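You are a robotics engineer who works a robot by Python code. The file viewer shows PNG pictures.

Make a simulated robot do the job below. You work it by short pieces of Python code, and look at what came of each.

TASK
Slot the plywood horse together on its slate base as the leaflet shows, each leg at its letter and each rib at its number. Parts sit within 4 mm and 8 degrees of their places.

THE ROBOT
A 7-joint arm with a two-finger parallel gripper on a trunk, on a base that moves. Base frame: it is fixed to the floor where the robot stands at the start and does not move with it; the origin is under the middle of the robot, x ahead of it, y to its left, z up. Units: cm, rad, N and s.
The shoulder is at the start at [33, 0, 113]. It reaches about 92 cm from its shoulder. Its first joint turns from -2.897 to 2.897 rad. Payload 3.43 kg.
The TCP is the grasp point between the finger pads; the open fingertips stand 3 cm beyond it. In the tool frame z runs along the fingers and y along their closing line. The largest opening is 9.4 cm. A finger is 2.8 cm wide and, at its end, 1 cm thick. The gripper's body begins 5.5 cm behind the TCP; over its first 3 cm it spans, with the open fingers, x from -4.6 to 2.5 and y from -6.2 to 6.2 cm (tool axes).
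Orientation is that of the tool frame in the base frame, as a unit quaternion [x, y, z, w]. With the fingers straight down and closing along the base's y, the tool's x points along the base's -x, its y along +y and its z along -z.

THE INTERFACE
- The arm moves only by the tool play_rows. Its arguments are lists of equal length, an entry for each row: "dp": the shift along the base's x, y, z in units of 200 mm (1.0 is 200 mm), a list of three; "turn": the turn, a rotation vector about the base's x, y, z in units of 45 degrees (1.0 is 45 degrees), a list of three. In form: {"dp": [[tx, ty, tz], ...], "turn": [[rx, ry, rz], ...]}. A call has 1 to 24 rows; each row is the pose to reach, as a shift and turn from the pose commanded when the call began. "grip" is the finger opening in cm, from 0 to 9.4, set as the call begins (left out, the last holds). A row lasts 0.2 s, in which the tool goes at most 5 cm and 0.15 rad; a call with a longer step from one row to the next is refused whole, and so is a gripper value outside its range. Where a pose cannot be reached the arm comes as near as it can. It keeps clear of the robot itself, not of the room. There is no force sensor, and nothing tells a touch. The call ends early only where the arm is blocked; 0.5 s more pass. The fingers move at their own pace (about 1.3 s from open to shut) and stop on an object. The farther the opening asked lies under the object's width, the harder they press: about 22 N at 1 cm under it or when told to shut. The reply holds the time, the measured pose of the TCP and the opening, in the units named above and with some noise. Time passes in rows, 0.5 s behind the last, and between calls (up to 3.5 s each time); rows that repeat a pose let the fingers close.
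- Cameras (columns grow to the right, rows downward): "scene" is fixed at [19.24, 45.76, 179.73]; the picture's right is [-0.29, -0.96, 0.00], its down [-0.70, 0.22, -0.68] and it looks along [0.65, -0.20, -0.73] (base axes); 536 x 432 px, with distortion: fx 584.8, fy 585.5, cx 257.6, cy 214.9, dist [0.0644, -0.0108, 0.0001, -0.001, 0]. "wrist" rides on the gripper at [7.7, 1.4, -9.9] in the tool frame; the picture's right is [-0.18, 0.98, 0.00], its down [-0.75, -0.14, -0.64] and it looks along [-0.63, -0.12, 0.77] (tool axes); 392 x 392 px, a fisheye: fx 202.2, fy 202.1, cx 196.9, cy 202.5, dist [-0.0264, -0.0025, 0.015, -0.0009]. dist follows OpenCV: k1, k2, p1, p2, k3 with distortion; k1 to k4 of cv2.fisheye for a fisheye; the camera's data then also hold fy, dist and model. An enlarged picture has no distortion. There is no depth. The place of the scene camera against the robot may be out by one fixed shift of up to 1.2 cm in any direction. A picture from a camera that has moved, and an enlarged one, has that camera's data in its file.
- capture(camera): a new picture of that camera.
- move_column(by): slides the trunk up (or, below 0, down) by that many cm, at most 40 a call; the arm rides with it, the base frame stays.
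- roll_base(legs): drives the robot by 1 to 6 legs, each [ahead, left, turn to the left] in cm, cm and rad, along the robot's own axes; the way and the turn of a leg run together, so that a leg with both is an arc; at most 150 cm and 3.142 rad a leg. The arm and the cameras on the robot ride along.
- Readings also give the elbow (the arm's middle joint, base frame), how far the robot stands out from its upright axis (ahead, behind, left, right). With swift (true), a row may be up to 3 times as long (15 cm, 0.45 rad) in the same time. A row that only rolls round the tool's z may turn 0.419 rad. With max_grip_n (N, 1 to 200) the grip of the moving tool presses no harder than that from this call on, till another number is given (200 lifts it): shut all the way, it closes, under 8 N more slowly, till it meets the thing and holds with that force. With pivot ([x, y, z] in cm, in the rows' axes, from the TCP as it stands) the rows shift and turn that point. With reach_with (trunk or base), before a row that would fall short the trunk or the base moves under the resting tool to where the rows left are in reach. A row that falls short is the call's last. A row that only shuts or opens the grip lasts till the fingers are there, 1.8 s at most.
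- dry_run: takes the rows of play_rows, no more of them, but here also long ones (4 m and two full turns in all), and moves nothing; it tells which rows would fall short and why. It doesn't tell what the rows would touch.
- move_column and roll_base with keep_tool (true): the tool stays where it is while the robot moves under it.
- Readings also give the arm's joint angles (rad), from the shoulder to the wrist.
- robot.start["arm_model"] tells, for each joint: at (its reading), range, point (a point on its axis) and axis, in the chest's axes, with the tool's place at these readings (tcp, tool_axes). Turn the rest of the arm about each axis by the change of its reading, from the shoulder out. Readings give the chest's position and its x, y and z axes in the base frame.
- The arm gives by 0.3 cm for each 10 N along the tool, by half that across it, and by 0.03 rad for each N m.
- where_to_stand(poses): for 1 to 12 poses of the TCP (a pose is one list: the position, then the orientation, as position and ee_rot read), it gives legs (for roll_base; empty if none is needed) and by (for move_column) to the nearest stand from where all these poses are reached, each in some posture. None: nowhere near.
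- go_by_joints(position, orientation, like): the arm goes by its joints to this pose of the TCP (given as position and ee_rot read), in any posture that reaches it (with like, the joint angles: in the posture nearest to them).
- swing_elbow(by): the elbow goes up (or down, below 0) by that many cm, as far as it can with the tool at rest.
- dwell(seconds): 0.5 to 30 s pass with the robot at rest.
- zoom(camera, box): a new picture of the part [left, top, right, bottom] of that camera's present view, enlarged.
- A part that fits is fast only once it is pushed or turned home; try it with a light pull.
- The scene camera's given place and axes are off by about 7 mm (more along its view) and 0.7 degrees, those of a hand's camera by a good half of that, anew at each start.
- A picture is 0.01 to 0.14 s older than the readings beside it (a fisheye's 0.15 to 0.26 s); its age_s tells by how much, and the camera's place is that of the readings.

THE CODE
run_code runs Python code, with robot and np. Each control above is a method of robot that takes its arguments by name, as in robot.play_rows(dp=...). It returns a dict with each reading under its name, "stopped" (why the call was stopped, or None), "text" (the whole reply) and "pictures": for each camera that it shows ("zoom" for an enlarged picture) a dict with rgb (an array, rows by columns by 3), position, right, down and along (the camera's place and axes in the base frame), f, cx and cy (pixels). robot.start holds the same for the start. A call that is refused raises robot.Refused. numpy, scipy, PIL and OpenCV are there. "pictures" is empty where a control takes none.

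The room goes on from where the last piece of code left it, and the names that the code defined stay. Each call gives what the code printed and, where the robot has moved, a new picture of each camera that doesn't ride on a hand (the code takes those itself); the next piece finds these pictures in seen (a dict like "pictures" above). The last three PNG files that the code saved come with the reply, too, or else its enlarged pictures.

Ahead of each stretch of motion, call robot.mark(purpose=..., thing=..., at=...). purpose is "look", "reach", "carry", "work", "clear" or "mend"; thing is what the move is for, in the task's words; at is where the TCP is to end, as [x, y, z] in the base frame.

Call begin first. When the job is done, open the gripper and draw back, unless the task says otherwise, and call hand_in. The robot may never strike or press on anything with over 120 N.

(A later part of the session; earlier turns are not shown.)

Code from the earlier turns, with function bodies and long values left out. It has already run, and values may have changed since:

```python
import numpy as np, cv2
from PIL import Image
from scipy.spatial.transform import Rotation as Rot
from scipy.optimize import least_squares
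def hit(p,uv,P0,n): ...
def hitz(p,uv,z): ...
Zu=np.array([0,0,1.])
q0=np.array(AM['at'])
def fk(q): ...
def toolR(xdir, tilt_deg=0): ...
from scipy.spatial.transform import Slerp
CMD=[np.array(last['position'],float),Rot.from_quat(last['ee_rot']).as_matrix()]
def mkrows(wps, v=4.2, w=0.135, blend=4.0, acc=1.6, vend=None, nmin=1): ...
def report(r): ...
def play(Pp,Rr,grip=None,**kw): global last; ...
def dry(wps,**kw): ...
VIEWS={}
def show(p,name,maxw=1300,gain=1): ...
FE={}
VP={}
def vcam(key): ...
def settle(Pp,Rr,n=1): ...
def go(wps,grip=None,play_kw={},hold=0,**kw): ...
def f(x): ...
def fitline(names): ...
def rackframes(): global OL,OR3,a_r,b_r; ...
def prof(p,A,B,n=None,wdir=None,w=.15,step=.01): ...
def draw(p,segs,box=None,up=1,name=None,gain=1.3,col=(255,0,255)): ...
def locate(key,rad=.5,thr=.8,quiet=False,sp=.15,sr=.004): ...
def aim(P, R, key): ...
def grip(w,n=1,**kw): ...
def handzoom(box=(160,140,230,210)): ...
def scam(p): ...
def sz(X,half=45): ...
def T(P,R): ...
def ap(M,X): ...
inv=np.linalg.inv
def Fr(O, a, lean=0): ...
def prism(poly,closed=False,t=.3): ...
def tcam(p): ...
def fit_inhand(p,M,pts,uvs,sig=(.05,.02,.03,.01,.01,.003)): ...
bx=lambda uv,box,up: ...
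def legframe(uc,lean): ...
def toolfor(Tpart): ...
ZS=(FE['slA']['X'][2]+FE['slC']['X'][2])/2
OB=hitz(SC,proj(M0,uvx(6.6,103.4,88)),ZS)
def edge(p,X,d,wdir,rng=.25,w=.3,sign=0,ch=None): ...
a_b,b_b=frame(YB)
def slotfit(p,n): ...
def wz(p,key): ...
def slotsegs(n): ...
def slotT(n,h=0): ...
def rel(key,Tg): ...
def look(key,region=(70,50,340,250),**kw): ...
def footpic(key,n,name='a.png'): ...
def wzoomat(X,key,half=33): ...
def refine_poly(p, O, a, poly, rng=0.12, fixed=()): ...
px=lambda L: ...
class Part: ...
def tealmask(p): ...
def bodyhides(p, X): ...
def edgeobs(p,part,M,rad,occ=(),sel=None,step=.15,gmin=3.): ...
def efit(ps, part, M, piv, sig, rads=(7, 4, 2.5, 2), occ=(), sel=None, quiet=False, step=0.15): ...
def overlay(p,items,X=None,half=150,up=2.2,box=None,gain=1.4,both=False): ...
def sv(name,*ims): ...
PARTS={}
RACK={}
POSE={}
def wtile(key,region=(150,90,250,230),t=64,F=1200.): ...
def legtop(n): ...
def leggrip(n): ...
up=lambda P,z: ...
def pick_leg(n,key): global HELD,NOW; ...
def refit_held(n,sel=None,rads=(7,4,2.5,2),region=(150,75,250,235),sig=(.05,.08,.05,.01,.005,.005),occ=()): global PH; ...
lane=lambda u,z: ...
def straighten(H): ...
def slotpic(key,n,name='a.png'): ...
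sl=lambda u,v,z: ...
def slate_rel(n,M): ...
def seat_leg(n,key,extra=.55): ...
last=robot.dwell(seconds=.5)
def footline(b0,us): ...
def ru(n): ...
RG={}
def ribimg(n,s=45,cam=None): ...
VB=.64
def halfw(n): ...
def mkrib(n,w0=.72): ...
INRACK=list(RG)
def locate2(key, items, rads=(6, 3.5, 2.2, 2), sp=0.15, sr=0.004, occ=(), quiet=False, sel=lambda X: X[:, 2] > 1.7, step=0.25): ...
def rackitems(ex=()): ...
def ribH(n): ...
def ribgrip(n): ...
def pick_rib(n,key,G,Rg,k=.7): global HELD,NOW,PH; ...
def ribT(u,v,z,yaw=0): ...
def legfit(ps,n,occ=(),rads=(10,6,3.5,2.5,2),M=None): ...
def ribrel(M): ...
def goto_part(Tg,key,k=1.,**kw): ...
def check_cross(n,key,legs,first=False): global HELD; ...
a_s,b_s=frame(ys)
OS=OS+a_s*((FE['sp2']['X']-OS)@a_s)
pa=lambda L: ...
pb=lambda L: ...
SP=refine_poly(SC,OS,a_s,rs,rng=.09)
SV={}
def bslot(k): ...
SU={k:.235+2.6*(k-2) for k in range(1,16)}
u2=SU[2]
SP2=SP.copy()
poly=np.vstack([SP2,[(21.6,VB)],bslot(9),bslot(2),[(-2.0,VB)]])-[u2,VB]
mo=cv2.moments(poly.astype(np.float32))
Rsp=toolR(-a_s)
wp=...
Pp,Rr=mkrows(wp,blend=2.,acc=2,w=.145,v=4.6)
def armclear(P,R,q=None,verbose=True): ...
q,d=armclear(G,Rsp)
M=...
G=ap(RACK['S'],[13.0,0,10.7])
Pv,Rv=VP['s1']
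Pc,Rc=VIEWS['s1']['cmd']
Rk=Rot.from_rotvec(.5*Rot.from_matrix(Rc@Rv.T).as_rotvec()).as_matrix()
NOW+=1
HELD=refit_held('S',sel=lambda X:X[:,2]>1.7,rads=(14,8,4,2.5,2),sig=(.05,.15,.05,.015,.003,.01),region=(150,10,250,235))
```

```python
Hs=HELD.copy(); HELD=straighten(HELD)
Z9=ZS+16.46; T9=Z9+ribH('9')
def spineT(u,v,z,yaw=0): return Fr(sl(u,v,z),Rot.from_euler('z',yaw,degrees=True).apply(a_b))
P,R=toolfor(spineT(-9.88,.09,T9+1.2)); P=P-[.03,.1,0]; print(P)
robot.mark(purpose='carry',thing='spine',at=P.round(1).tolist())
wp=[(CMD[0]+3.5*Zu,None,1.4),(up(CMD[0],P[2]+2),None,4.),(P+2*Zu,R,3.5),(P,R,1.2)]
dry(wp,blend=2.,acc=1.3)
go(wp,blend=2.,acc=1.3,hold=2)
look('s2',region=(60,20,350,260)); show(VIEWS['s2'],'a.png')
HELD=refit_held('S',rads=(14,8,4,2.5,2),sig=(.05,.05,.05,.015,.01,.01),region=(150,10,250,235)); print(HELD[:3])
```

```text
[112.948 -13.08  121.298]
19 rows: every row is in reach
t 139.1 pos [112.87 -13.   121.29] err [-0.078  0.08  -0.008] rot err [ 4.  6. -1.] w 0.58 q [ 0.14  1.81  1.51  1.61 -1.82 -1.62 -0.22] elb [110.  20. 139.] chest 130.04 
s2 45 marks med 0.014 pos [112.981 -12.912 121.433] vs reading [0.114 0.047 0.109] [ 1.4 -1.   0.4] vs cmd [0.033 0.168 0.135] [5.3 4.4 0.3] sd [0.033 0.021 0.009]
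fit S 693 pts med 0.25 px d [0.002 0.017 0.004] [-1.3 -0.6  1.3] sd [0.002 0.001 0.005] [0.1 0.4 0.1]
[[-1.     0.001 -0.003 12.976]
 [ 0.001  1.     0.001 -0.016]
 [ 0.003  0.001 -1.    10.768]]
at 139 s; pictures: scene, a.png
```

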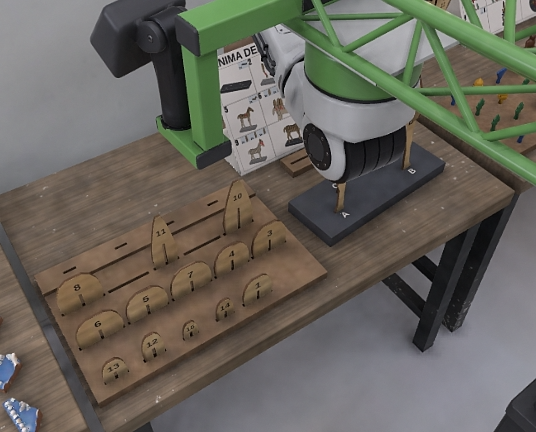

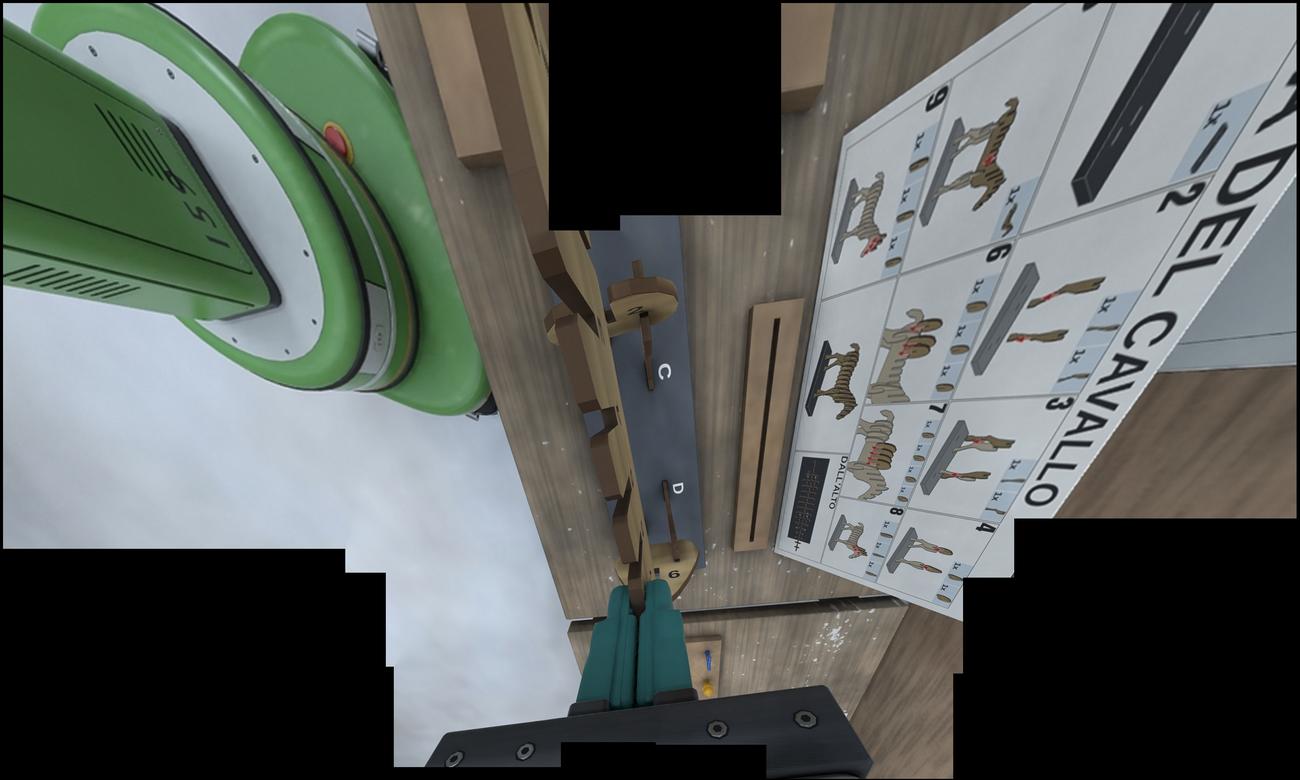

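```python
SLi=inv(Fr(OB,a_b))
def check_spine(key,fit=True):
    global HELD
    pv=vcam(key); p=wz(PH,key); Mh=T(*VP[key])@HELD
    for n,legs in(('2','AC'),('9','BD')):
        POSE[n]=efit([pv,p],PARTS[n],POSE[n],(0,0,-16),(.02,.02,.03,.006,.006,.01),rads=(10,6,3,2),occ=[(PARTS[k],POSE[k]) for k in legs]+[(PARTS['S'],Mh)],quiet=True)
        u=0 if n=='2' else 18.2
        print(n,'rib top',ap(SLi@POSE[n],[0,0,ribH(n)]),'rib foot',ap(SLi@POSE[n],[0,0,0]),'spine slot mouth',ap(SLi@Mh,[u,0,0]))
    print('spine rot',(Rot.from_matrix((SLi@Mh)[:3,:3]).as_rotvec()*1000).round(1))
    its=[(PARTS[k],POSE[k]) for k in POSE]+[(PARTS['S'],Mh)]
    sv('a.png',overlay(p,its,X=ap(POSE['2'],[1,0,7]),half=300,up=1.1),overlay(p,its,X=ap(POSE['9'],[1,0,5]),half=220,up=1.5)); return Mh
Mh=check_spine('s2')
```

```text
2 rib top [-9.866  0.109 26.945] rib foot [-9.857  0.101 16.529] spine slot mouth [-10.003   0.075  31.153]
9 rib top [ 8.33   0.093 29.803] rib foot [ 8.326  0.102 16.527] spine slot mouth [ 8.196  0.105 31.045]
spine rot [-3.5  5.9  1.7]
at 139 s; pictures: a.png
```

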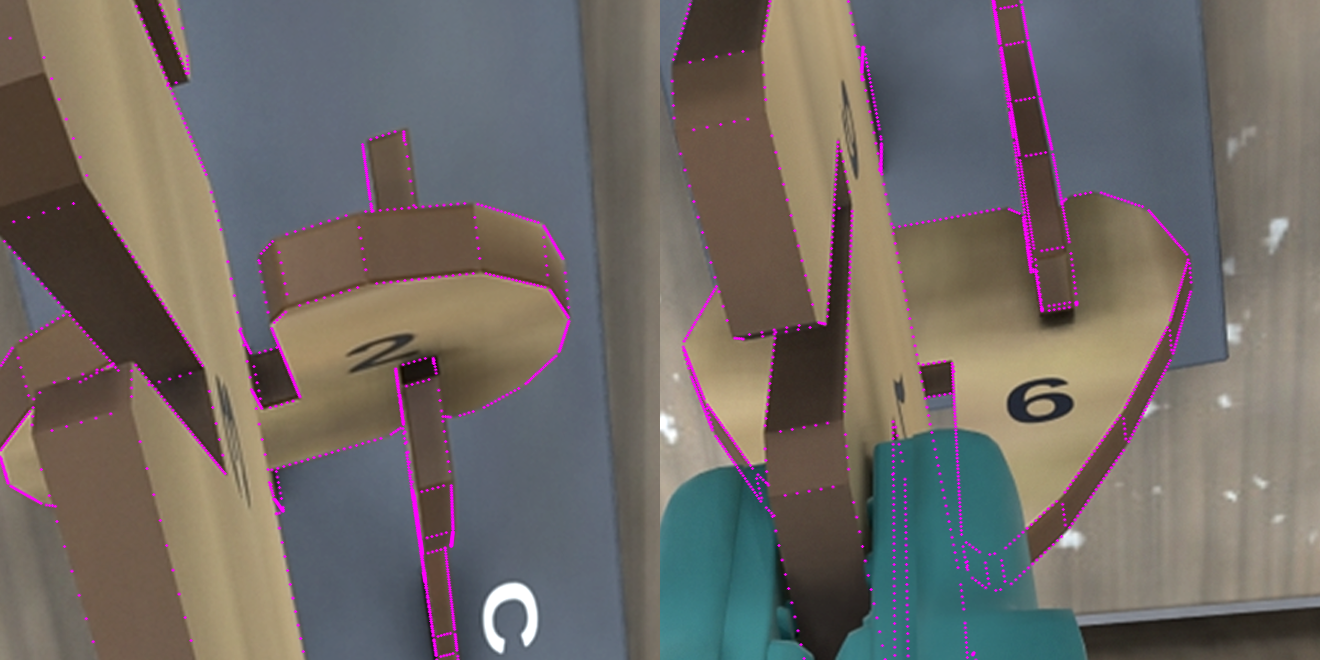

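```python
P,R=goto_part(spineT(-9.868,.1,ZS+25.6),'s2',k=.7)
robot.mark(purpose='work',thing='spine',at=(P-9.1*Zu).round(1).tolist())
go([(up(P,CMD[0][2]-.7),R,.5),(up(P,CMD[0][2]-2),R,.5),(P,R,.7)],blend=0,hold=2)
def relook_spine(key):
    global HELD
    look(key,region=(60,20,350,260)); HELD=refit_held('S',rads=(8,4,2.5,2),sig=(.05,.05,.05,.015,.01,.01),region=(150,10,250,235),occ=[(PARTS[k],inv(T(*VP[key]))@POSE[k]) for k in '29']); return check_spine(key)
Mh=relook_spine('s3')
```

```text
t 141.4 pos [112.8  -13.09 115.85] err [-0.153  0.019 -0.012] rot err [3. 2. 0.] w 0.58 q [ 0.14  1.74  1.58  1.65 -1.73 -1.55 -0.25] elb [111.  20. 136.] chest 130.29 
s3 44 marks med 0.015 pos [112.919 -13.034 115.994] vs reading [0.076 0.015 0.118] [ 1.2 -1.8  0.3] vs cmd [-0.034  0.075  0.132] [5.8 0.9 0.9] sd [0.027 0.018 0.009]
fit S 685 pts med 0.25 px d [ 0.    -0.    -0.002] [-0.   0.1  0.2] sd [0.002 0.001 0.005] [0.1 0.4 0.1]
2 rib top [-9.855  0.079 26.925] rib foot [-9.851  0.077 16.509] spine slot mouth [-9.863  0.05  25.652]
9 rib top [ 8.29   0.055 29.843] rib foot [ 8.3    0.076 16.567] spine slot mouth [ 8.337  0.066 25.629]
spine rot [2.8 1.2 0.9]
at 141 s; pictures: scene, a.png
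```

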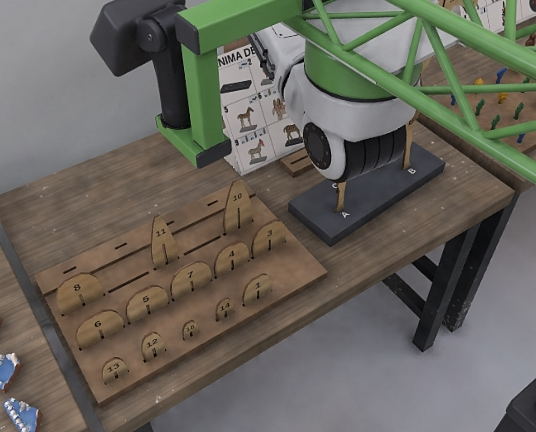

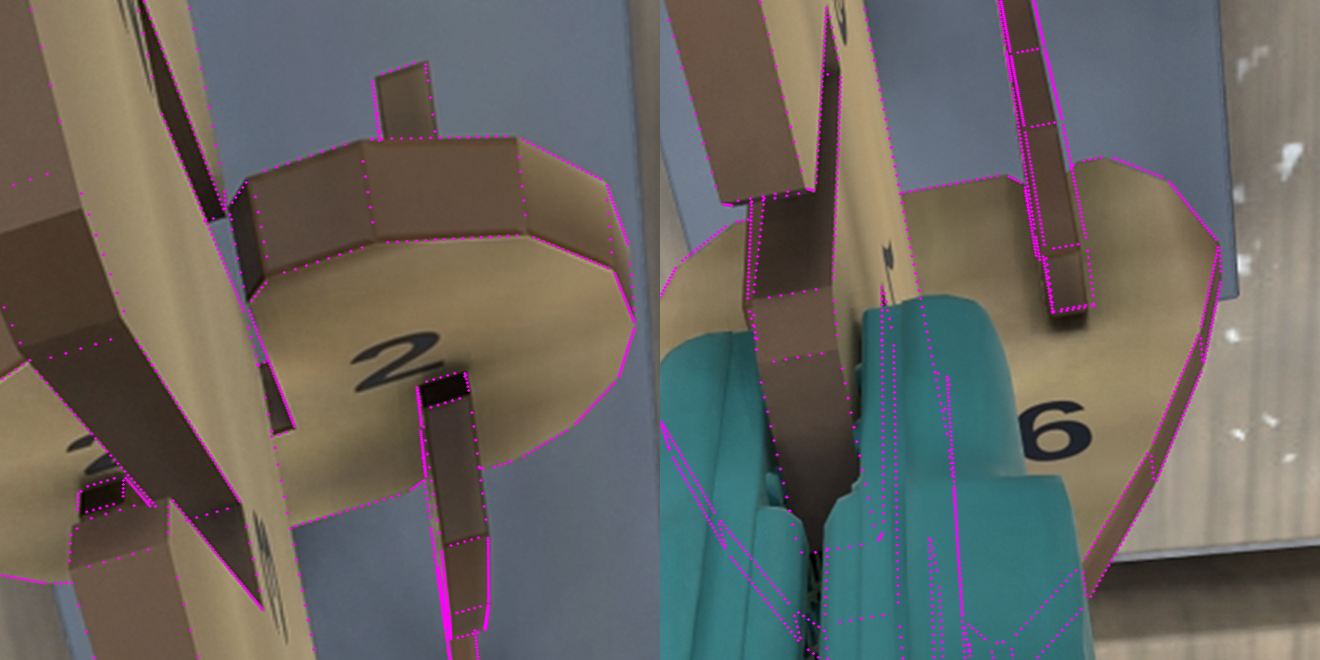

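```python
P,R=goto_part(spineT(-9.865,.09,ZS+20.8),'s3',k=.9)
go([(P,R,.6)],hold=2)
Mh=relook_spine('s4')
```

```text
t 143.7 pos [112.84 -13.05 111.03] err [-0.158  0.015 -0.01 ] rot err [-1.  2.  1.] w 0.58 q [ 0.14  1.68  1.64  1.66 -1.67 -1.49 -0.26] elb [111.  20. 134.] chest 129.8 
s4 42 marks med 0.016 pos [112.96  -13.043 111.138] vs reading [0.148 0.028 0.053] [ 0.7 -0.3  0.4] vs cmd [-0.038  0.022  0.098] [0.1 1.5 2.7] sd [0.023 0.016 0.008]
fit S 634 pts med 0.25 px d [ 0.003 -0.001 -0.006] [0.  0.6 0.1] sd [0.002 0.002 0.005] [0.2 0.4 0.1]
2 rib top [-9.779  0.025 26.919] rib foot [-9.802  0.042 16.504] spine slot mouth [-9.781  0.012 20.722]
9 rib top [ 8.381  0.061 29.832] rib foot [ 8.348  0.073 16.556] spine slot mouth [ 8.419  0.049 20.794]
spine rot [-2.5 -4.   2. ]
at 144 s; pictures: scene, a.png
```

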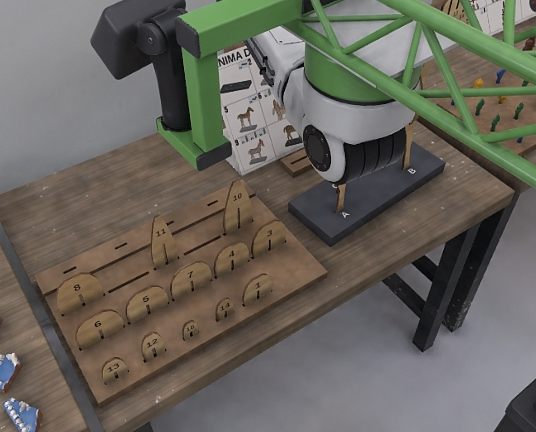

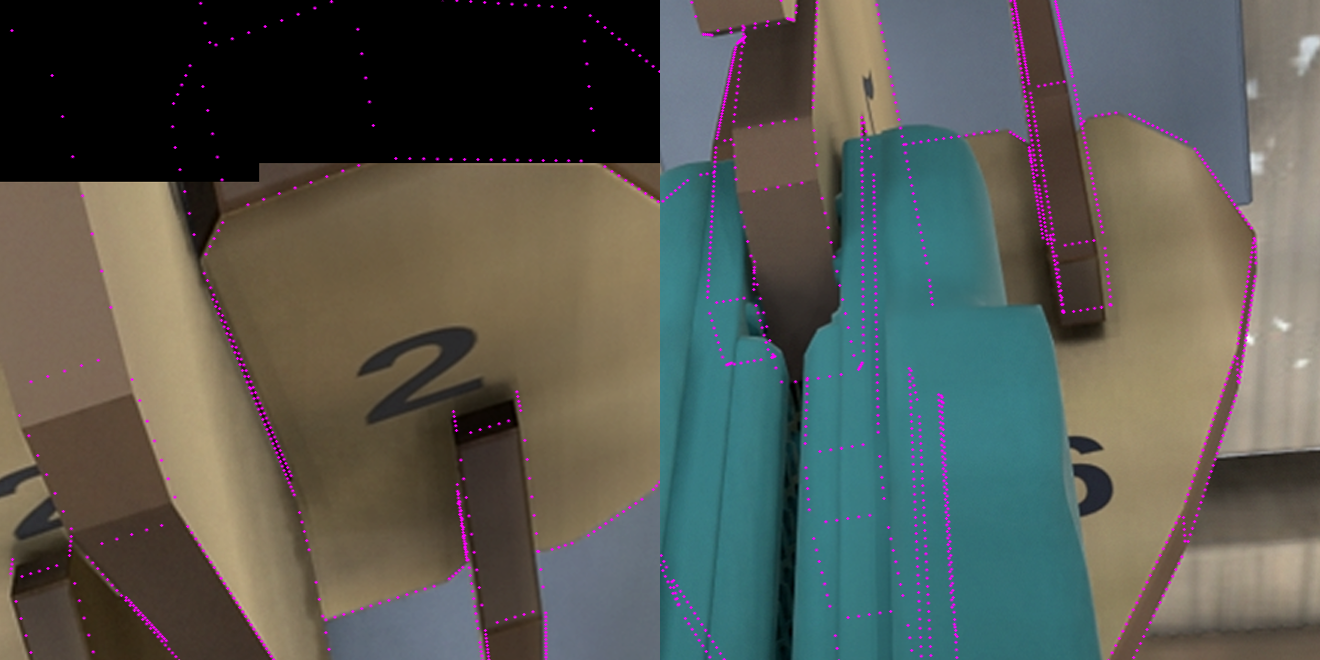

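```python
P,R=goto_part(spineT(-9.85,.08,ZS+16.46),'s4',k=.7)
go([(P+.15*Zu,R,.7),(P-.45*Zu,R,.3)],blend=0,hold=2)
look('s5',region=(60,20,350,260)); HELD=refit_held('S',rads=(8,4,2.5,2),sig=(.05,.05,.05,.015,.01,.01),region=(150,10,250,235),occ=[(PARTS[k],inv(T(*VP['s5']))@POSE[k]) for k in '29'])
Mh=T(*VP['s5'])@HELD; print(ap(SLi@Mh,[[0,0,0],[18.2,0,0]]),(Rot.from_matrix((SLi@Mh)[:3,:3]).as_rotvec()*1000).round(1)); show(VIEWS['s5'],'a.png')
```

```text
t 145.8 pos [112.93 -13.09 106.83] err [-0.061 -0.062  0.524] rot err [ 2. -1.  2.] w 0.58 q [ 0.15  1.62  1.7   1.66 -1.6  -1.44 -0.26] elb [112.  20. 132.] chest 130.07 
s5 35 marks med 0.013 pos [112.991 -13.019 106.841] vs reading [0.08  0.102 0.016] [ 0.3 -0.4 -0.6] vs cmd [0.    0.009 0.535] [ 2.4 -1.   3.1] sd [0.02  0.014 0.008]
fit S 606 pts med 0.25 px d [ 0.003 -0.002 -0.002] [ 0.1  0.6 -0.2] sd [0.002 0.002 0.005] [0.2 0.4 0.2]
[[-9.853  0.118 16.5  ]
 [ 8.346  0.137 16.463]] [2.9 2.  1. ]
at 146 s; pictures: scene, a.png
```

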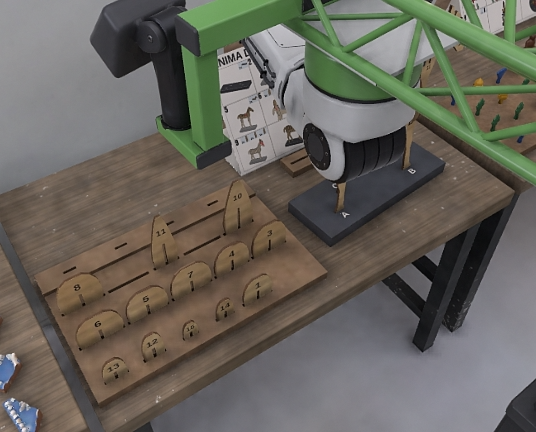

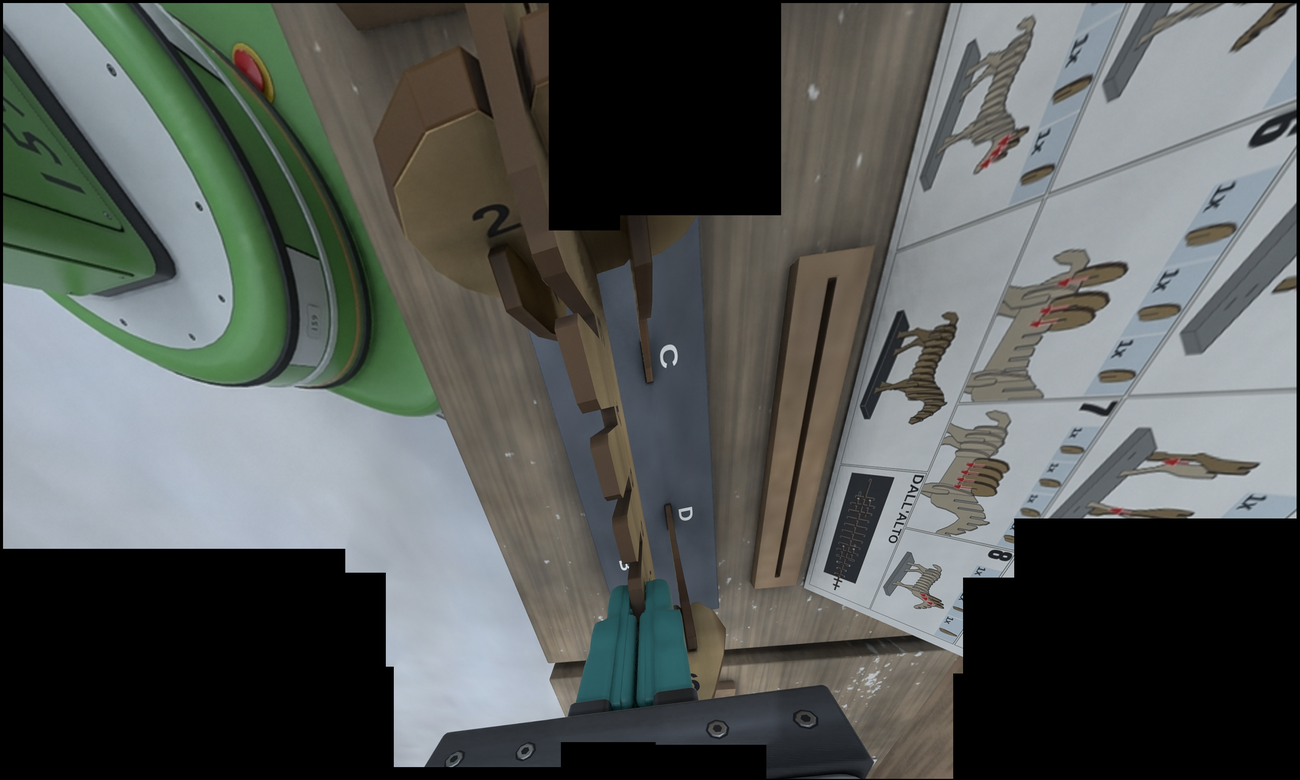

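```python
POSE['S']=spineT(-9.855,.1,ZS+16.48)
robot.mark(purpose='clear',thing='spine',at=up(CMD[0],113).round(1).tolist())
play(np.array([CMD[0]+.35*Zu]*3),np.array([CMD[1]]*3),grip=1.8)
full=tcam(robot.capture(camera='wrist')['pictures']['wrist'])
for nm,uv in dict(railL=(200,627),railR=(758,561),railL2=(172,722),railR2=(795,684),housL=(135,865),housR=(852,845)).items():
    uv=np.array(uv)/2.5; print(nm,'at z=-5.5',hitz(full,uv,-5.5) if 'rail' in nm and '2' not in nm else '',' at x=2.5',hit(full,uv,[2.5,0,0],[1,0,0]),' at x=2',hit(full,uv,[2.,0,0],[1,0,0]))
TILT={n:0 for n in RG}; TILT.update({'8':25,'10':25,'11':25})
def grip_in_part(n,edge_=.6,top=.55):
    # tool pose in the rib's frame: fingers on the -x side, leaning toward -x
    t=np.radians(TILT[n]); R=toolR([-1,0,0],TILT[n]); X=PARTS[n].samples(.05)[0]
    x0=-(edge_+1.42*np.cos(t)+3*np.sin(t))
    for z in np.arange(ribH(n)+3,0,-.01):
        Y=(X-[x0,0,z])@R; k=np.abs(Y[:,0])<1.45
        if k.any() and Y[k,2].min()<top: break
    return T([x0,0,z],R)
GIP={n:grip_in_part(n) for n in RG if n not in('2','9')}
ims=[]
for n,G in GIP.items():
    im=np.full((420,240,3),255,np.uint8); f_=lambda X:(np.c_[150+np.array(X)[:,0]*17,410-np.array(X)[:,-1]*17]*16).astype(np.int32)
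    cv2.polylines(im,[f_(PARTS[n].poly)],True,(120,80,0),1,cv2.LINE_AA,4)
    for B in([(-1.42,0,3),(1.42,0,3),(1.42,0,.3),(-1.42,0,.3)],[(-1.42,0,.3),(1.42,0,.3),(1.42,0,-5.5),(-1.42,0,-5.5)],[(-4.6,0,-5.5),(2.5,0,-5.5),(2.5,0,-8.5),(-4.6,0,-8.5)]): cv2.polylines(im,[f_(ap(G,B))],True,(0,130,130),1,cv2.LINE_AA,4)
    cv2.putText(im,n,(5,20),0,.6,(0,0,0),1); ims.append(im); print(n,G[:3,3].round(2),'H',round(ribH(n),2))
ims+=[ims[0]*0+255]*2; Image.fromarray(np.vstack([np.hstack(ims[i:i+5]) for i in(0,5,10)])).save('a.png')
```

```text
t 146.7 pos [112.82 -13.12 106.59] err [-0.171 -0.092 -0.066] rot err [0. 0. 2.] w 1.77 q [ 0.15  1.62  1.7   1.66 -1.6  -1.44 -0.26] elb [112.  20. 131.] chest 130.05 
railL at z=-5.5 [ 2.227 -4.928 -5.5  ]  at x=2.5 [ 2.5   -4.613 -5.728]  at x=2 [ 2.    -5.189 -5.311]
railR at z=-5.5 [ 2.242  4.867 -5.5  ]  at x=2.5 [ 2.5    4.728 -5.715]  at x=2 [ 2.     4.997 -5.298]
railL2 at z=-5.5   at x=2.5 [ 2.5   -4.409 -7.701]  at x=2 [ 2.    -4.966 -7.463]
railR2 at z=-5.5   at x=2.5 [ 2.5    4.505 -7.819]  at x=2 [ 2.     4.753 -7.592]
housL at z=-5.5   at x=2.5 [  2.5    -4.29  -10.147]  at x=2 [  2.     -4.836 -10.13 ]
housR at z=-5.5   at x=2.5 [  2.5     4.57  -10.006]  at x=2 [ 2.     4.824 -9.976]
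8 [-3.15  0.   10.9 ] H 10.99
11 [-3.15  0.   13.2 ] H 16.93
10 [-3.15  0.   14.63] H 16.59
6 [-2.02  0.    9.91] H 9.37
5 [-2.02  0.   10.01] H 9.47
7 [-2.02  0.   10.51] H 9.97
4 [-2.02  0.   10.26] H 9.72
3 [-2.02  0.   10.89] H 10.35
13 [-2.02  0.    8.23] H 7.69
12 [-2.02  0.    9.62] H 9.08
15 [-2.02  0.    6.76] H 6.22
14 [-2.02  0.    7.74] H 7.2
1 [-2.02  0.    9.26] H 8.72
at 147 s; pictures: scene, a.png
```

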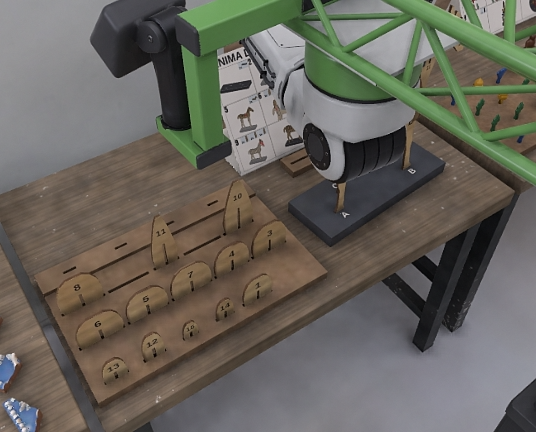

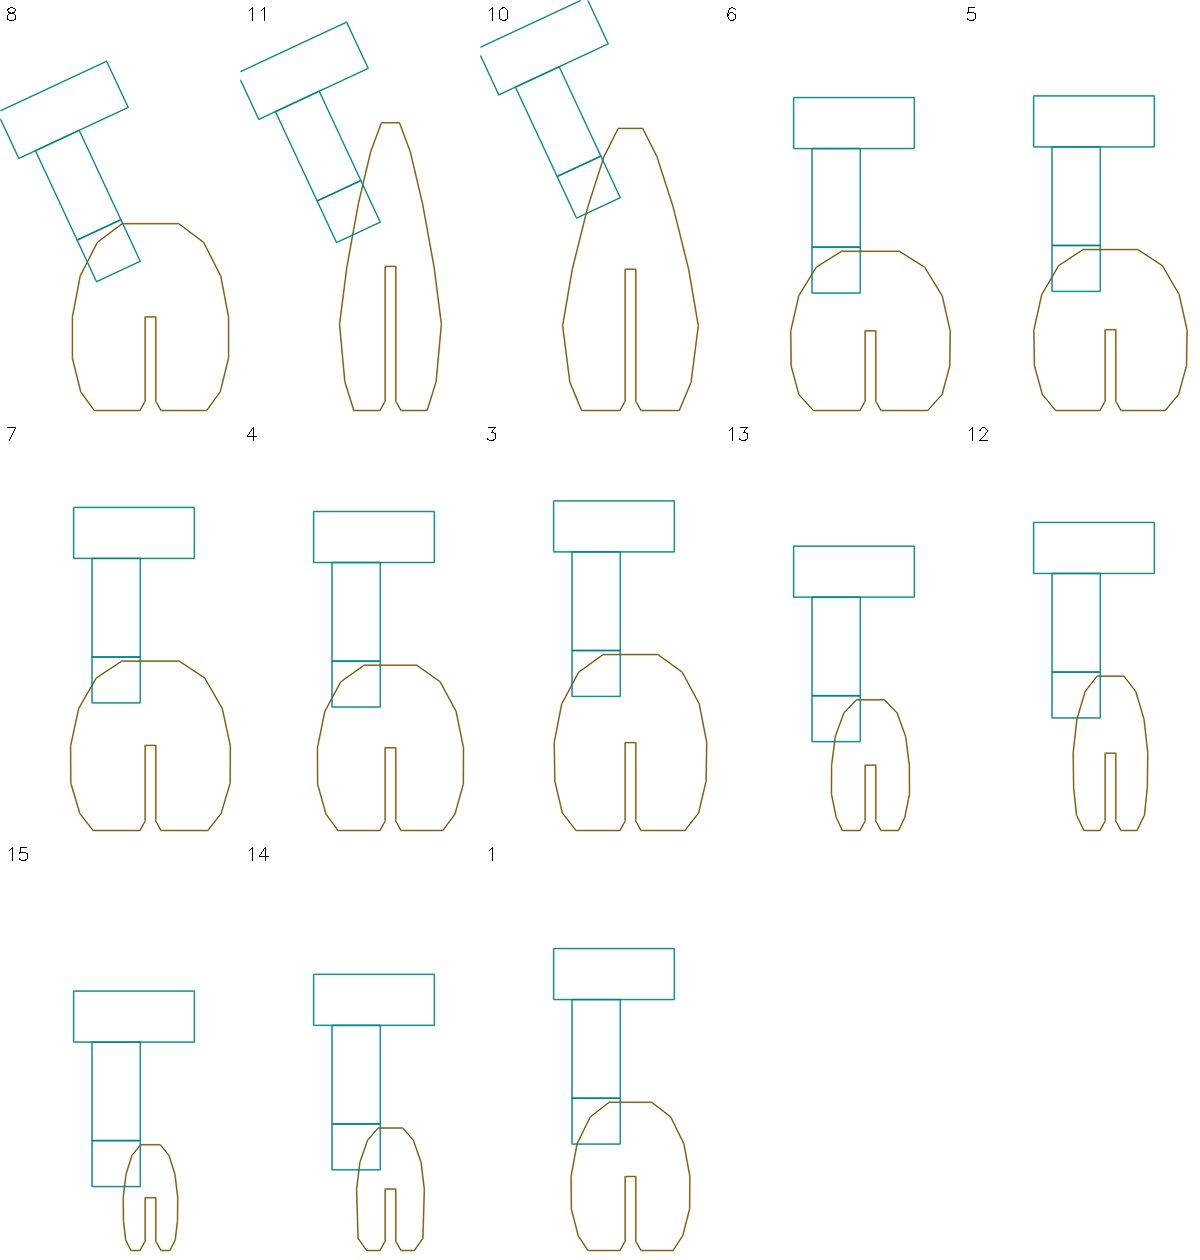

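```python
from scipy.spatial import cKDTree
def cloud(part):
    if not hasattr(part,'cl'):
        j,i=np.nonzero(part.mask[::40,::40]); F=np.c_[i*.4+part.lo[0],0*i,j*.4+part.lo[1]]; part.cl=np.vstack([part.samples(.25)[0],F+[0,.3,0],F-[0,.3,0]])
    return part.cl
def boxes(w): return {'tip+':([-1.42,w/2,.2],[1.42,w/2+1,3]),'tip-':([-1.42,-w/2-1,.2],[1.42,-w/2,3]),'fing+':([-1.42,w/2-.2,-5.5],[1.42,w/2+1.5,.2]),'fing-':([-1.42,-w/2-1.5,-5.5],[1.42,-w/2+.2,.2]),'body':([-4.6,-5,-8.5],[2.5,5,-5.5]),'housing':([-5.5,-5.5,-25],[4,5.5,-8.5]),'camera':([3,-1.5,-14],[11.5,5,-7.5])}
def clearance(Pp,Rr,w,held=None,ex=(),skip=(0,0)):
    st=[(k,ap(POSE[k],cloud(PARTS[k]))) for k in POSE if k not in ex]+[(k,ap(RACK[k],cloud(PARTS[k]))) for k in INRACK if k not in ex]
    X=np.vstack([x for k,x in st]); nm=np.concatenate([[k]*len(x) for k,x in st]); tr=cKDTree(X); best={}
    Pp=np.vstack([CMD[0],Pp]); Rr=np.concatenate([CMD[1][None],Rr]); t=np.arange(skip[0],len(Pp)-1-skip[1]+.01,.34); t=t[t<=len(Pp)-1]; Ri=Slerp(np.arange(len(Pp)),Rot.from_matrix(Rr))(t).as_matrix()
    for ti,R in zip(t,Ri):
        P=np.array([np.interp(ti,np.arange(len(Pp)),Pp[:,k]) for k in range(3)]); idx=np.array(tr.query_ball_point(P,26),int)
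        if len(idx):
            Y=(X[idx]-P)@R
            for b,(lo,hi) in boxes(w).items():
                d=np.linalg.norm(np.maximum(np.maximum(lo-Y,Y-hi),0),axis=1); i=d.argmin(); b=b.rstrip('+-')
                if d[i]<best.get(b,(99,))[0]: best[b]=(round(float(d[i]),2),str(nm[idx[i]]),round(float(ti),1))
        if held:
            d,i=tr.query(ap(T(P,R)@HELD,PARTS[held].samples(.5)[0])); k=d.argmin()
            if d[k]<best.get('held',(99,))[0]: best['held']=(round(float(d[k]),2),str(nm[i[k]]),round(float(ti),1))
    print(len(Pp)-1,'rows; clearance',best); return best
BR=np.array([-.2,.02,.05]); BH=np.array([.05,.13,.1])
FAST=dict(blend=2.,acc=2,w=.145,v=4.6)
def rows_to(n,first,tail=3):
    Tg=RACK[n]@GIP[n]; G=Tg[:3,3]-BR; Rg=Tg[:3,:3]; back=-Rg[:,2]
    wp=first+[(G+tail*Zu+6.5*back,Rg,4.6),(G+3*back,Rg,2.4),(G,Rg,1.6)]
    return wp
wp=rows_to('1',[(CMD[0]+5*Zu,None,2.2),(sl(-8,-10,111),None,4.6)])
Pp,Rr=mkrows(wp,**FAST); clearance(Pp,Rr,1.8); dry(wp,**FAST); _=armclear(Pp[-1],Rr[-1],np.array([-1.9,1.2,2.1,2.1,-1.3,-1.2,1.3]))
```

```text
20 rows; clearance {'tip': (0.41, '1', 18.4), 'fing': (0.43, 'S', 0.0), 'body': (2.23, 'S', 0.0), 'housing': (3.27, 'S', 0.0), 'camera': (7.42, 'S', 0.0)}
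20 rows: would fall short: row 11, 12, 13, 14, 15, 16, 17, 18, 19, 20 (row 11: joint 4 at its end (1 is at the shoulder); short by 3.4 cm and 0.0 rad; another posture of the arm reaches the last pose; with reach_with the robot looks for a place from which the rows are in reach)
q [-1.84  1.1   2.24  2.37 -0.77 -1.51  0.91] elbow [ 58.  44. 111.] axis distance to horse [41.9 50.9 28.2 27.2]
at 147 s; pictures: scene
```

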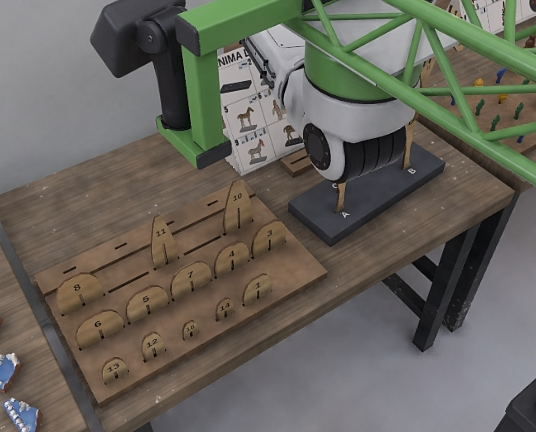

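```python
for q4 in(.3,.5,.7,2.3,2.45,2.56):
    q=q0.copy(); q[3]=q4; print(q4,np.linalg.norm(fk(q)[2][5]).round(1),end='; ')
print()
def homeT(n,S=None):
    S=POSE['S'] if S is None else S; k=int(n); sv_=RG[n]['vs']-VB
    return S@T([2.6*(k-2),0,SV[k]-VB-sv_],Rot.from_euler('z',90,degrees=True).as_matrix())
def lip(n):
    P=PARTS['S'].poly; u=2.6*(int(n)-2); k=np.abs(P[:,0]-u)<.75; return P[k,1].max()
def hoverT(n,S=None,h=.5):
    k=int(n); return homeT(n,S)@T([0,0,lip(n)+h-(SV[k]-RG[n]['vs'])],np.eye(3))
for S in ([74.6,16,136],[73,13,135]):
  print(S)
  for n in '1 3 4 5 6 7 8 10 11 12 13 14 15'.split():
    wr=lambda M:np.linalg.norm(ap(M@GIP[n],[0,0,-20.5])-S)
    print(n,'lip %.1f'%lip(n),'wrist distance: pick %.0f lifted %.0f hover %.0f home %.0f'%(wr(RACK[n]),wr(T([0,0,8],np.eye(3))@RACK[n]),wr(hoverT(n)),wr(homeT(n))))
```

```text
0.3 69.6; 0.5 68.3; 0.7 66.3; 2.3 29.6; 2.45 24.8; 2.56 21.2; 
[74.6, 16, 136]
1 lip 10.0 wrist distance: pick 34 lifted 28 hover 34 home 36
3 lip 10.5 wrist distance: pick 37 lifted 32 hover 38 home 39
4 lip 9.9 wrist distance: pick 39 lifted 33 hover 41 home 42
5 lip 9.5 wrist distance: pick 48 lifted 43 hover 43 home 44
6 lip 9.5 wrist distance: pick 54 lifted 51 hover 45 home 46
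7 lip 10.1 wrist distance: pick 42 lifted 37 hover 47 home 48
8 lip 11.4 wrist distance: pick 67 lifted 64 hover 46 home 47
10 lip 17.7 wrist distance: pick 44 lifted 40 hover 52 home 51
11 lip 20.3 wrist distance: pick 53 lifted 49 hover 55 home 54
12 lip 23.6 wrist distance: pick 46 lifted 41 hover 61 home 59
13 lip 22.0 wrist distance: pick 53 lifted 48 hover 62 home 61
14 lip 20.4 wrist distance: pick 38 lifted 32 hover 64 home 64
15 lip 17.3 wrist distance: pick 43 lifted 37 hover 66 home 66
[73, 13, 135]
1 lip 10.0 wrist distance: pick 35 lifted 29 hover 35 home 36
3 lip 10.5 wrist distance: pick 38 lifted 33 hover 38 home 39
4 lip 9.9 wrist distance: pick 40 lifted 35 hover 40 home 41
5 lip 9.5 wrist distance: pick 50 lifted 46 hover 42 home 43
6 lip 9.5 wrist distance: pick 57 lifted 53 hover 44 home 45
7 lip 10.1 wrist distance: pick 44 lifted 39 hover 47 home 47
8 lip 11.4 wrist distance: pick 69 lifted 66 hover 45 home 46
10 lip 17.7 wrist distance: pick 46 lifted 43 hover 51 home 50
11 lip 20.3 wrist distance: pick 55 lifted 52 hover 54 home 52
12 lip 23.6 wrist distance: pick 48 lifted 44 hover 60 home 58
13 lip 22.0 wrist distance: pick 55 lifted 51 hover 62 home 60
14 lip 20.4 wrist distance: pick 39 lifted 34 hover 63 home 63
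15 lip 17.3 wrist distance: pick 44 lifted 39 hover 65 home 65
at 147 s; pictures: none, as the robot has not moved
```

```python
last=robot.move_column(by=5); CMD[0]=CMD[0]+5*Zu; report(last)
wp=rows_to('1',[(sl(-10,-5,112),None,4.6),([99,22,103],None,4.6)])
Pp,Rr=mkrows(wp,**FAST); clearance(Pp,Rr,1.8); dry(wp,**FAST)
```

```text
t 147.9 pos [112.85 -13.16 111.67] err [-0.141 -0.132  0.014] rot err [ 2. -1.  2.] w 1.77 q [ 0.15  1.62  1.7   1.66 -1.61 -1.43 -0.26] elb [111.  19. 136.] chest 135.09 
18 rows; clearance {'tip': (0.41, '1', 16.3), 'fing': (0.78, '1', 17.7), 'body': (5.11, 'S', 0.0), 'housing': (6.4, 'S', 0.0), 'camera': (8.24, '7', 17.7)}
18 rows: every row is in reach
at 148 s; pictures: scene
```

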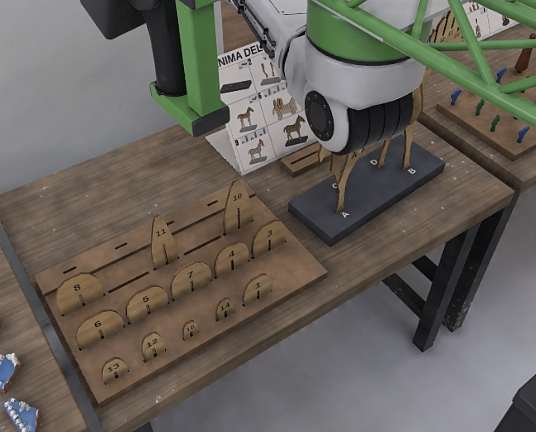

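```python
def arrive(n,wp):
    Tg=RACK[n]@GIP[n]; robot.mark(purpose='reach',thing='rib '+n,at=Tg[:3,3].round(1).tolist())
    go(wp,hold=2,**FAST); key='p'+n
    look(key,quiet=True); locate2(key,rackitems())
    pv=vcam(key); M=efit(pv,PARTS[n],RACK[n],(0,0,0),(.05,.05,.03,.005,.002,.005),sel=lambda X:X[:,2]>1.7,rads=(4,2.5,2),occ=rackitems([n]))
    RACK[n]=M; E=inv(M)@T(*VP[key]); d=E[:3,3]-GIP[n][:3,3]; print('fingers vs plan (along, across, up)',d,(Rot.from_matrix(E[:3,:3]@GIP[n][:3,:3].T).as_rotvec()*1000).round(1)); return d
def grab(n):
    global HELD,NOW
    grip(0); INRACK.remove(n); NOW+=1
    if 'rib'+n in FE: FE['rib'+n]['gone']=NOW
    key='g'+n; look(key,quiet=True)
    if INRACK: locate2(key,rackitems(),occ=[(PARTS[n],RACK[n])])
    HELD=inv(T(*VP[key]))@RACK[n]
    HELD=refit_held(n,sel=lambda X:X[:,2]>1.7,rads=(14,8,4,2.5,2),sig=(.03,.15,.03,.015,.003,.015),region=(150,75,250,235)); print('TCP in rib',inv(HELD)[:3,3],'plan',GIP[n][:3,3])
    sv('a.png',overlay(PH,[(PARTS[n],HELD)],box=(100,150,500,900),up=1.2,both=True))
d=arrive('1',wp)
if abs(d[0])<.15 and abs(d[1])<.25 and abs(d[2])<.17: grab('1')
```

```text
t 152.5 pos [87.52 27.99 86.01] err [ 0.12  -0.071  0.034] rot err [-1. -2. -1.] w 1.77 q [-1.46  1.31  2.44  2.25 -0.76 -1.14  0.53] elb [ 69.  50. 123.] chest 134.98 
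few marks ['t43']
p1 515 edge pts med 0.26 1 marks; pos [87.346 28.076 86.163] vs reading [-0.108 -0.012  0.122] [-0.9  0.1  0.9] vs cmd [-0.054  0.014  0.188] [-2.9 -2.1  1.8] sd [0.004 0.004 0.006]
fit 1 161 pts med 0.03 px d [0.003 0.002 0.002] [-2.   0.8  3.1] sd [0.019 0.007 0.018] [0.8 1.7 1.2]
fingers vs plan (along, across, up) [0.037 0.123 0.135] [ 3.2 -4.1 -1.3]
t 153.5 pos [87.33 28.07 86.01] err [-0.07   0.009  0.034] rot err [-6.  2. -1.] w 0.51 q [-1.45  1.31  2.44  2.24 -0.76 -1.14  0.53] elb [ 69.  51. 122.] chest 134.98 
g1 396 edge pts med 0.25 3 marks; pos [87.299 28.077 86.058] vs reading [ 0.001 -0.037  0.047] [ 1.3 -1.3  0.3] vs cmd [-0.101  0.016  0.082] [-3.4  1.5  1.3] sd [0.005 0.004 0.007]
fit 1 59 pts med 0.03 px d [ 0.008  0.126 -0.003] [-10.6  -0.2   1.3] sd [0.022 0.011 0.028] [ 2.5  2.6 10. ]
TCP in rib [-2.006 -0.037  9.29 ] plan [-2.02   0.     9.259]
at 154 s; pictures: scene, a.png
```

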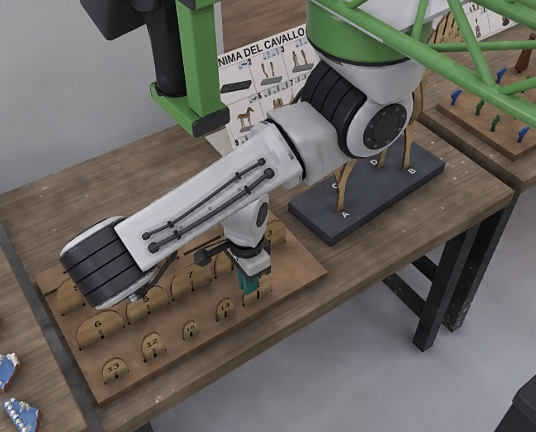

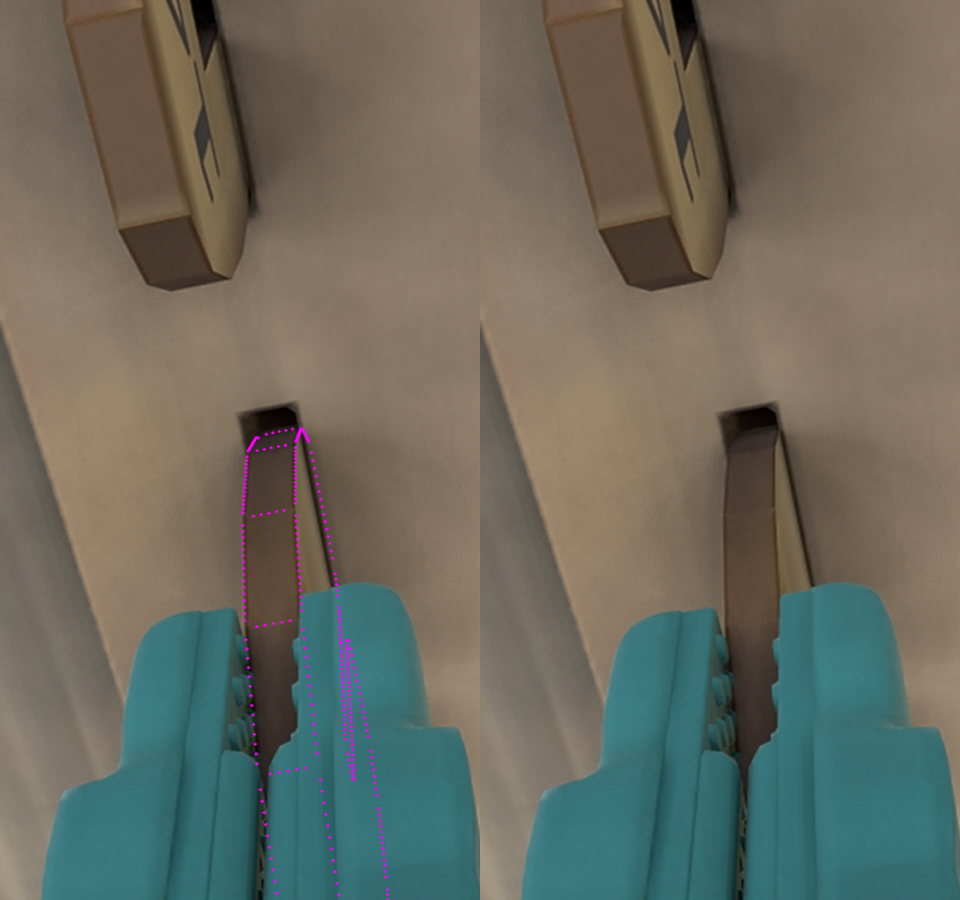

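```python
def carry_rows(n,mid,lift=3.5,over=2.2):
    P,R=toolfor(hoverT(n)); P=P-BH
    wp=[(CMD[0]+lift*Zu,None,2.0)]+[(np.asarray(p,float),Slerp([0,1],Rot.from_matrix([CMD[1],R]))(f_).as_matrix(),4.6) for p,f_ in mid(P)]+[(P+over*Zu,R,4.6),(P,R,1.3)]
    Pp,Rr=mkrows(wp,**FAST); c=clearance(Pp,Rr,.6,held=n,skip=(0,0)); clearance(Pp,Rr,.6,held=n,skip=(2,2)); dry(wp,**FAST); return wp,c
def fit_horse(key,n=None,p=None):
    pv=vcam(key); occ=[(PARTS[k],POSE[k]) for k in POSE if k!='S']+([(PARTS[n],T(*VP[key])@HELD)] if n else [])
    M=efit([pv],PARTS['S'],POSE['S'],(9,0,-19),(.02,.02,.04,.006,.003,.01),rads=(12,7,4,2.2),occ=occ,quiet=True,sel=lambda X:X[:,2]>2,step=.2)
    M=efit([pv],PARTS['S'],M,(9,0,8),(.1,.1,.05,.003,.002,.005),rads=(4,2.2,2),occ=occ,quiet=True,sel=lambda X:X[:,2]>2,step=.2)
    D=M@inv(POSE['S'])
    for k in POSE:
        if k not in 'ABCD': POSE[k]=D@POSE[k]
    print('spine at',ap(SLi@M,[[0,0,5],[18.2,0,5]]).round(3).tolist(),(Rot.from_matrix((SLi@M)[:3,:3]).as_rotvec()*1000).round(1))
def rib_state(n,key,fit=True,sig=(.015,.05,.02,.015,.002,.015),pic=True):
    global HELD
    look(key,region=(50,40,350,260),quiet=True); fit_horse(key,n)
    Ti=inv(T(*VP[key])); HELD=refit_held(n,rads=(8,4,2.5,2),sig=sig,region=(150,85,250,235),occ=[(PARTS[k],Ti@POSE[k]) for k in POSE])
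    Mh=T(*VP[key])@HELD; E=inv(homeT(n))@Mh; Pv,Rv=VP[key]; Pc,Rc=VIEWS[key]['cmd']
    print('rib',n,'vs home: foot (b,-a,up)',E[:3,3],'middle',ap(E,[0,0,ribH(n)/2])-[0,0,ribH(n)/2],'rot',(Rot.from_matrix(E[:3,:3]).as_rotvec()*1000).round(1),'| seen-cmd',Pv-Pc)
    if pic:
        its=[(PARTS[k],POSE[k]) for k in POSE]+[(PARTS[n],Mh)]; pv=vcam(key)
        sv('a.png',overlay(pv,its,X=ap(homeT(n),[-1,0,ribH(n)*.8]),half=330,up=1.0,both=True))
    return E
HELD=straighten(HELD)
wp,c=carry_rows('1',lambda P:[([94,23,101],.25),(P+[-5,9,2.5],.8)])
```

```text
17 rows; clearance {'tip': (3.01, '14', 0.0), 'fing': (4.14, '14', 0.0), 'body': (6.4, '4', 0.0), 'housing': (8.73, '4', 0.0), 'camera': (7.84, '7', 0.0), 'held': (0.66, 'S', 17.0)}
17 rows; clearance {'tip': (4.77, '14', 2.0), 'fing': (6.72, '14', 2.0), 'body': (9.27, '4', 2.0), 'housing': (11.92, '4', 2.0), 'camera': (10.95, '7', 2.0), 'held': (2.53, 'S', 14.9)}
17 rows: every row is in reach
at 154 s; pictures: scene
```

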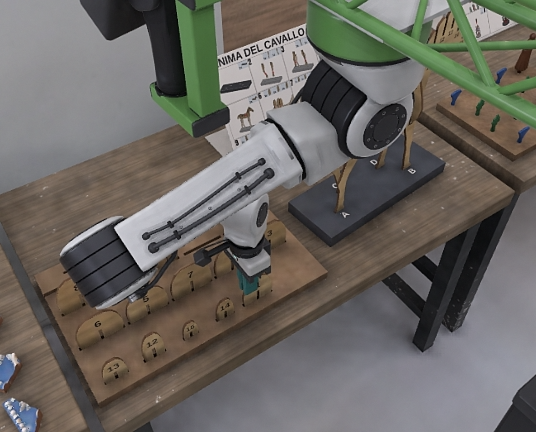

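```python
def carry(n,wp):
    robot.mark(purpose='carry',thing='rib '+n,at=np.round(wp[-1][0],1).tolist()); go(wp,hold=2,**FAST); return rib_state(n,'h'+n)
E=carry('1',wp)
```

```text
t 157.4 pos [105.19   0.59 115.95] err [-0.112  0.032  0.205] rot err [ 1. -0.  1.] w 0.51 q [-0.24  1.51  1.5   2.15 -1.56 -1.66 -1.95] elb [108.  33. 133.] chest 135.41 
spine at [[-9.874, 0.103, 21.448], [8.326, 0.112, 21.448]] [-0.  -0.   0.5]
fit 1 92 pts med 0.21 px d [-0.002  0.008 -0.003] [2.3 0.5 5.8] sd [0.012 0.01  0.019] [1.1 1.5 3.2]
rib 1 vs home: foot (b,-a,up) [-0.063  0.182  9.728] middle [-0.061  0.153  9.728] rot [6.5 0.3 8.3] | seen-cmd [-0.044  0.214  0.182]
at 157 s; pictures: scene, a.png
```

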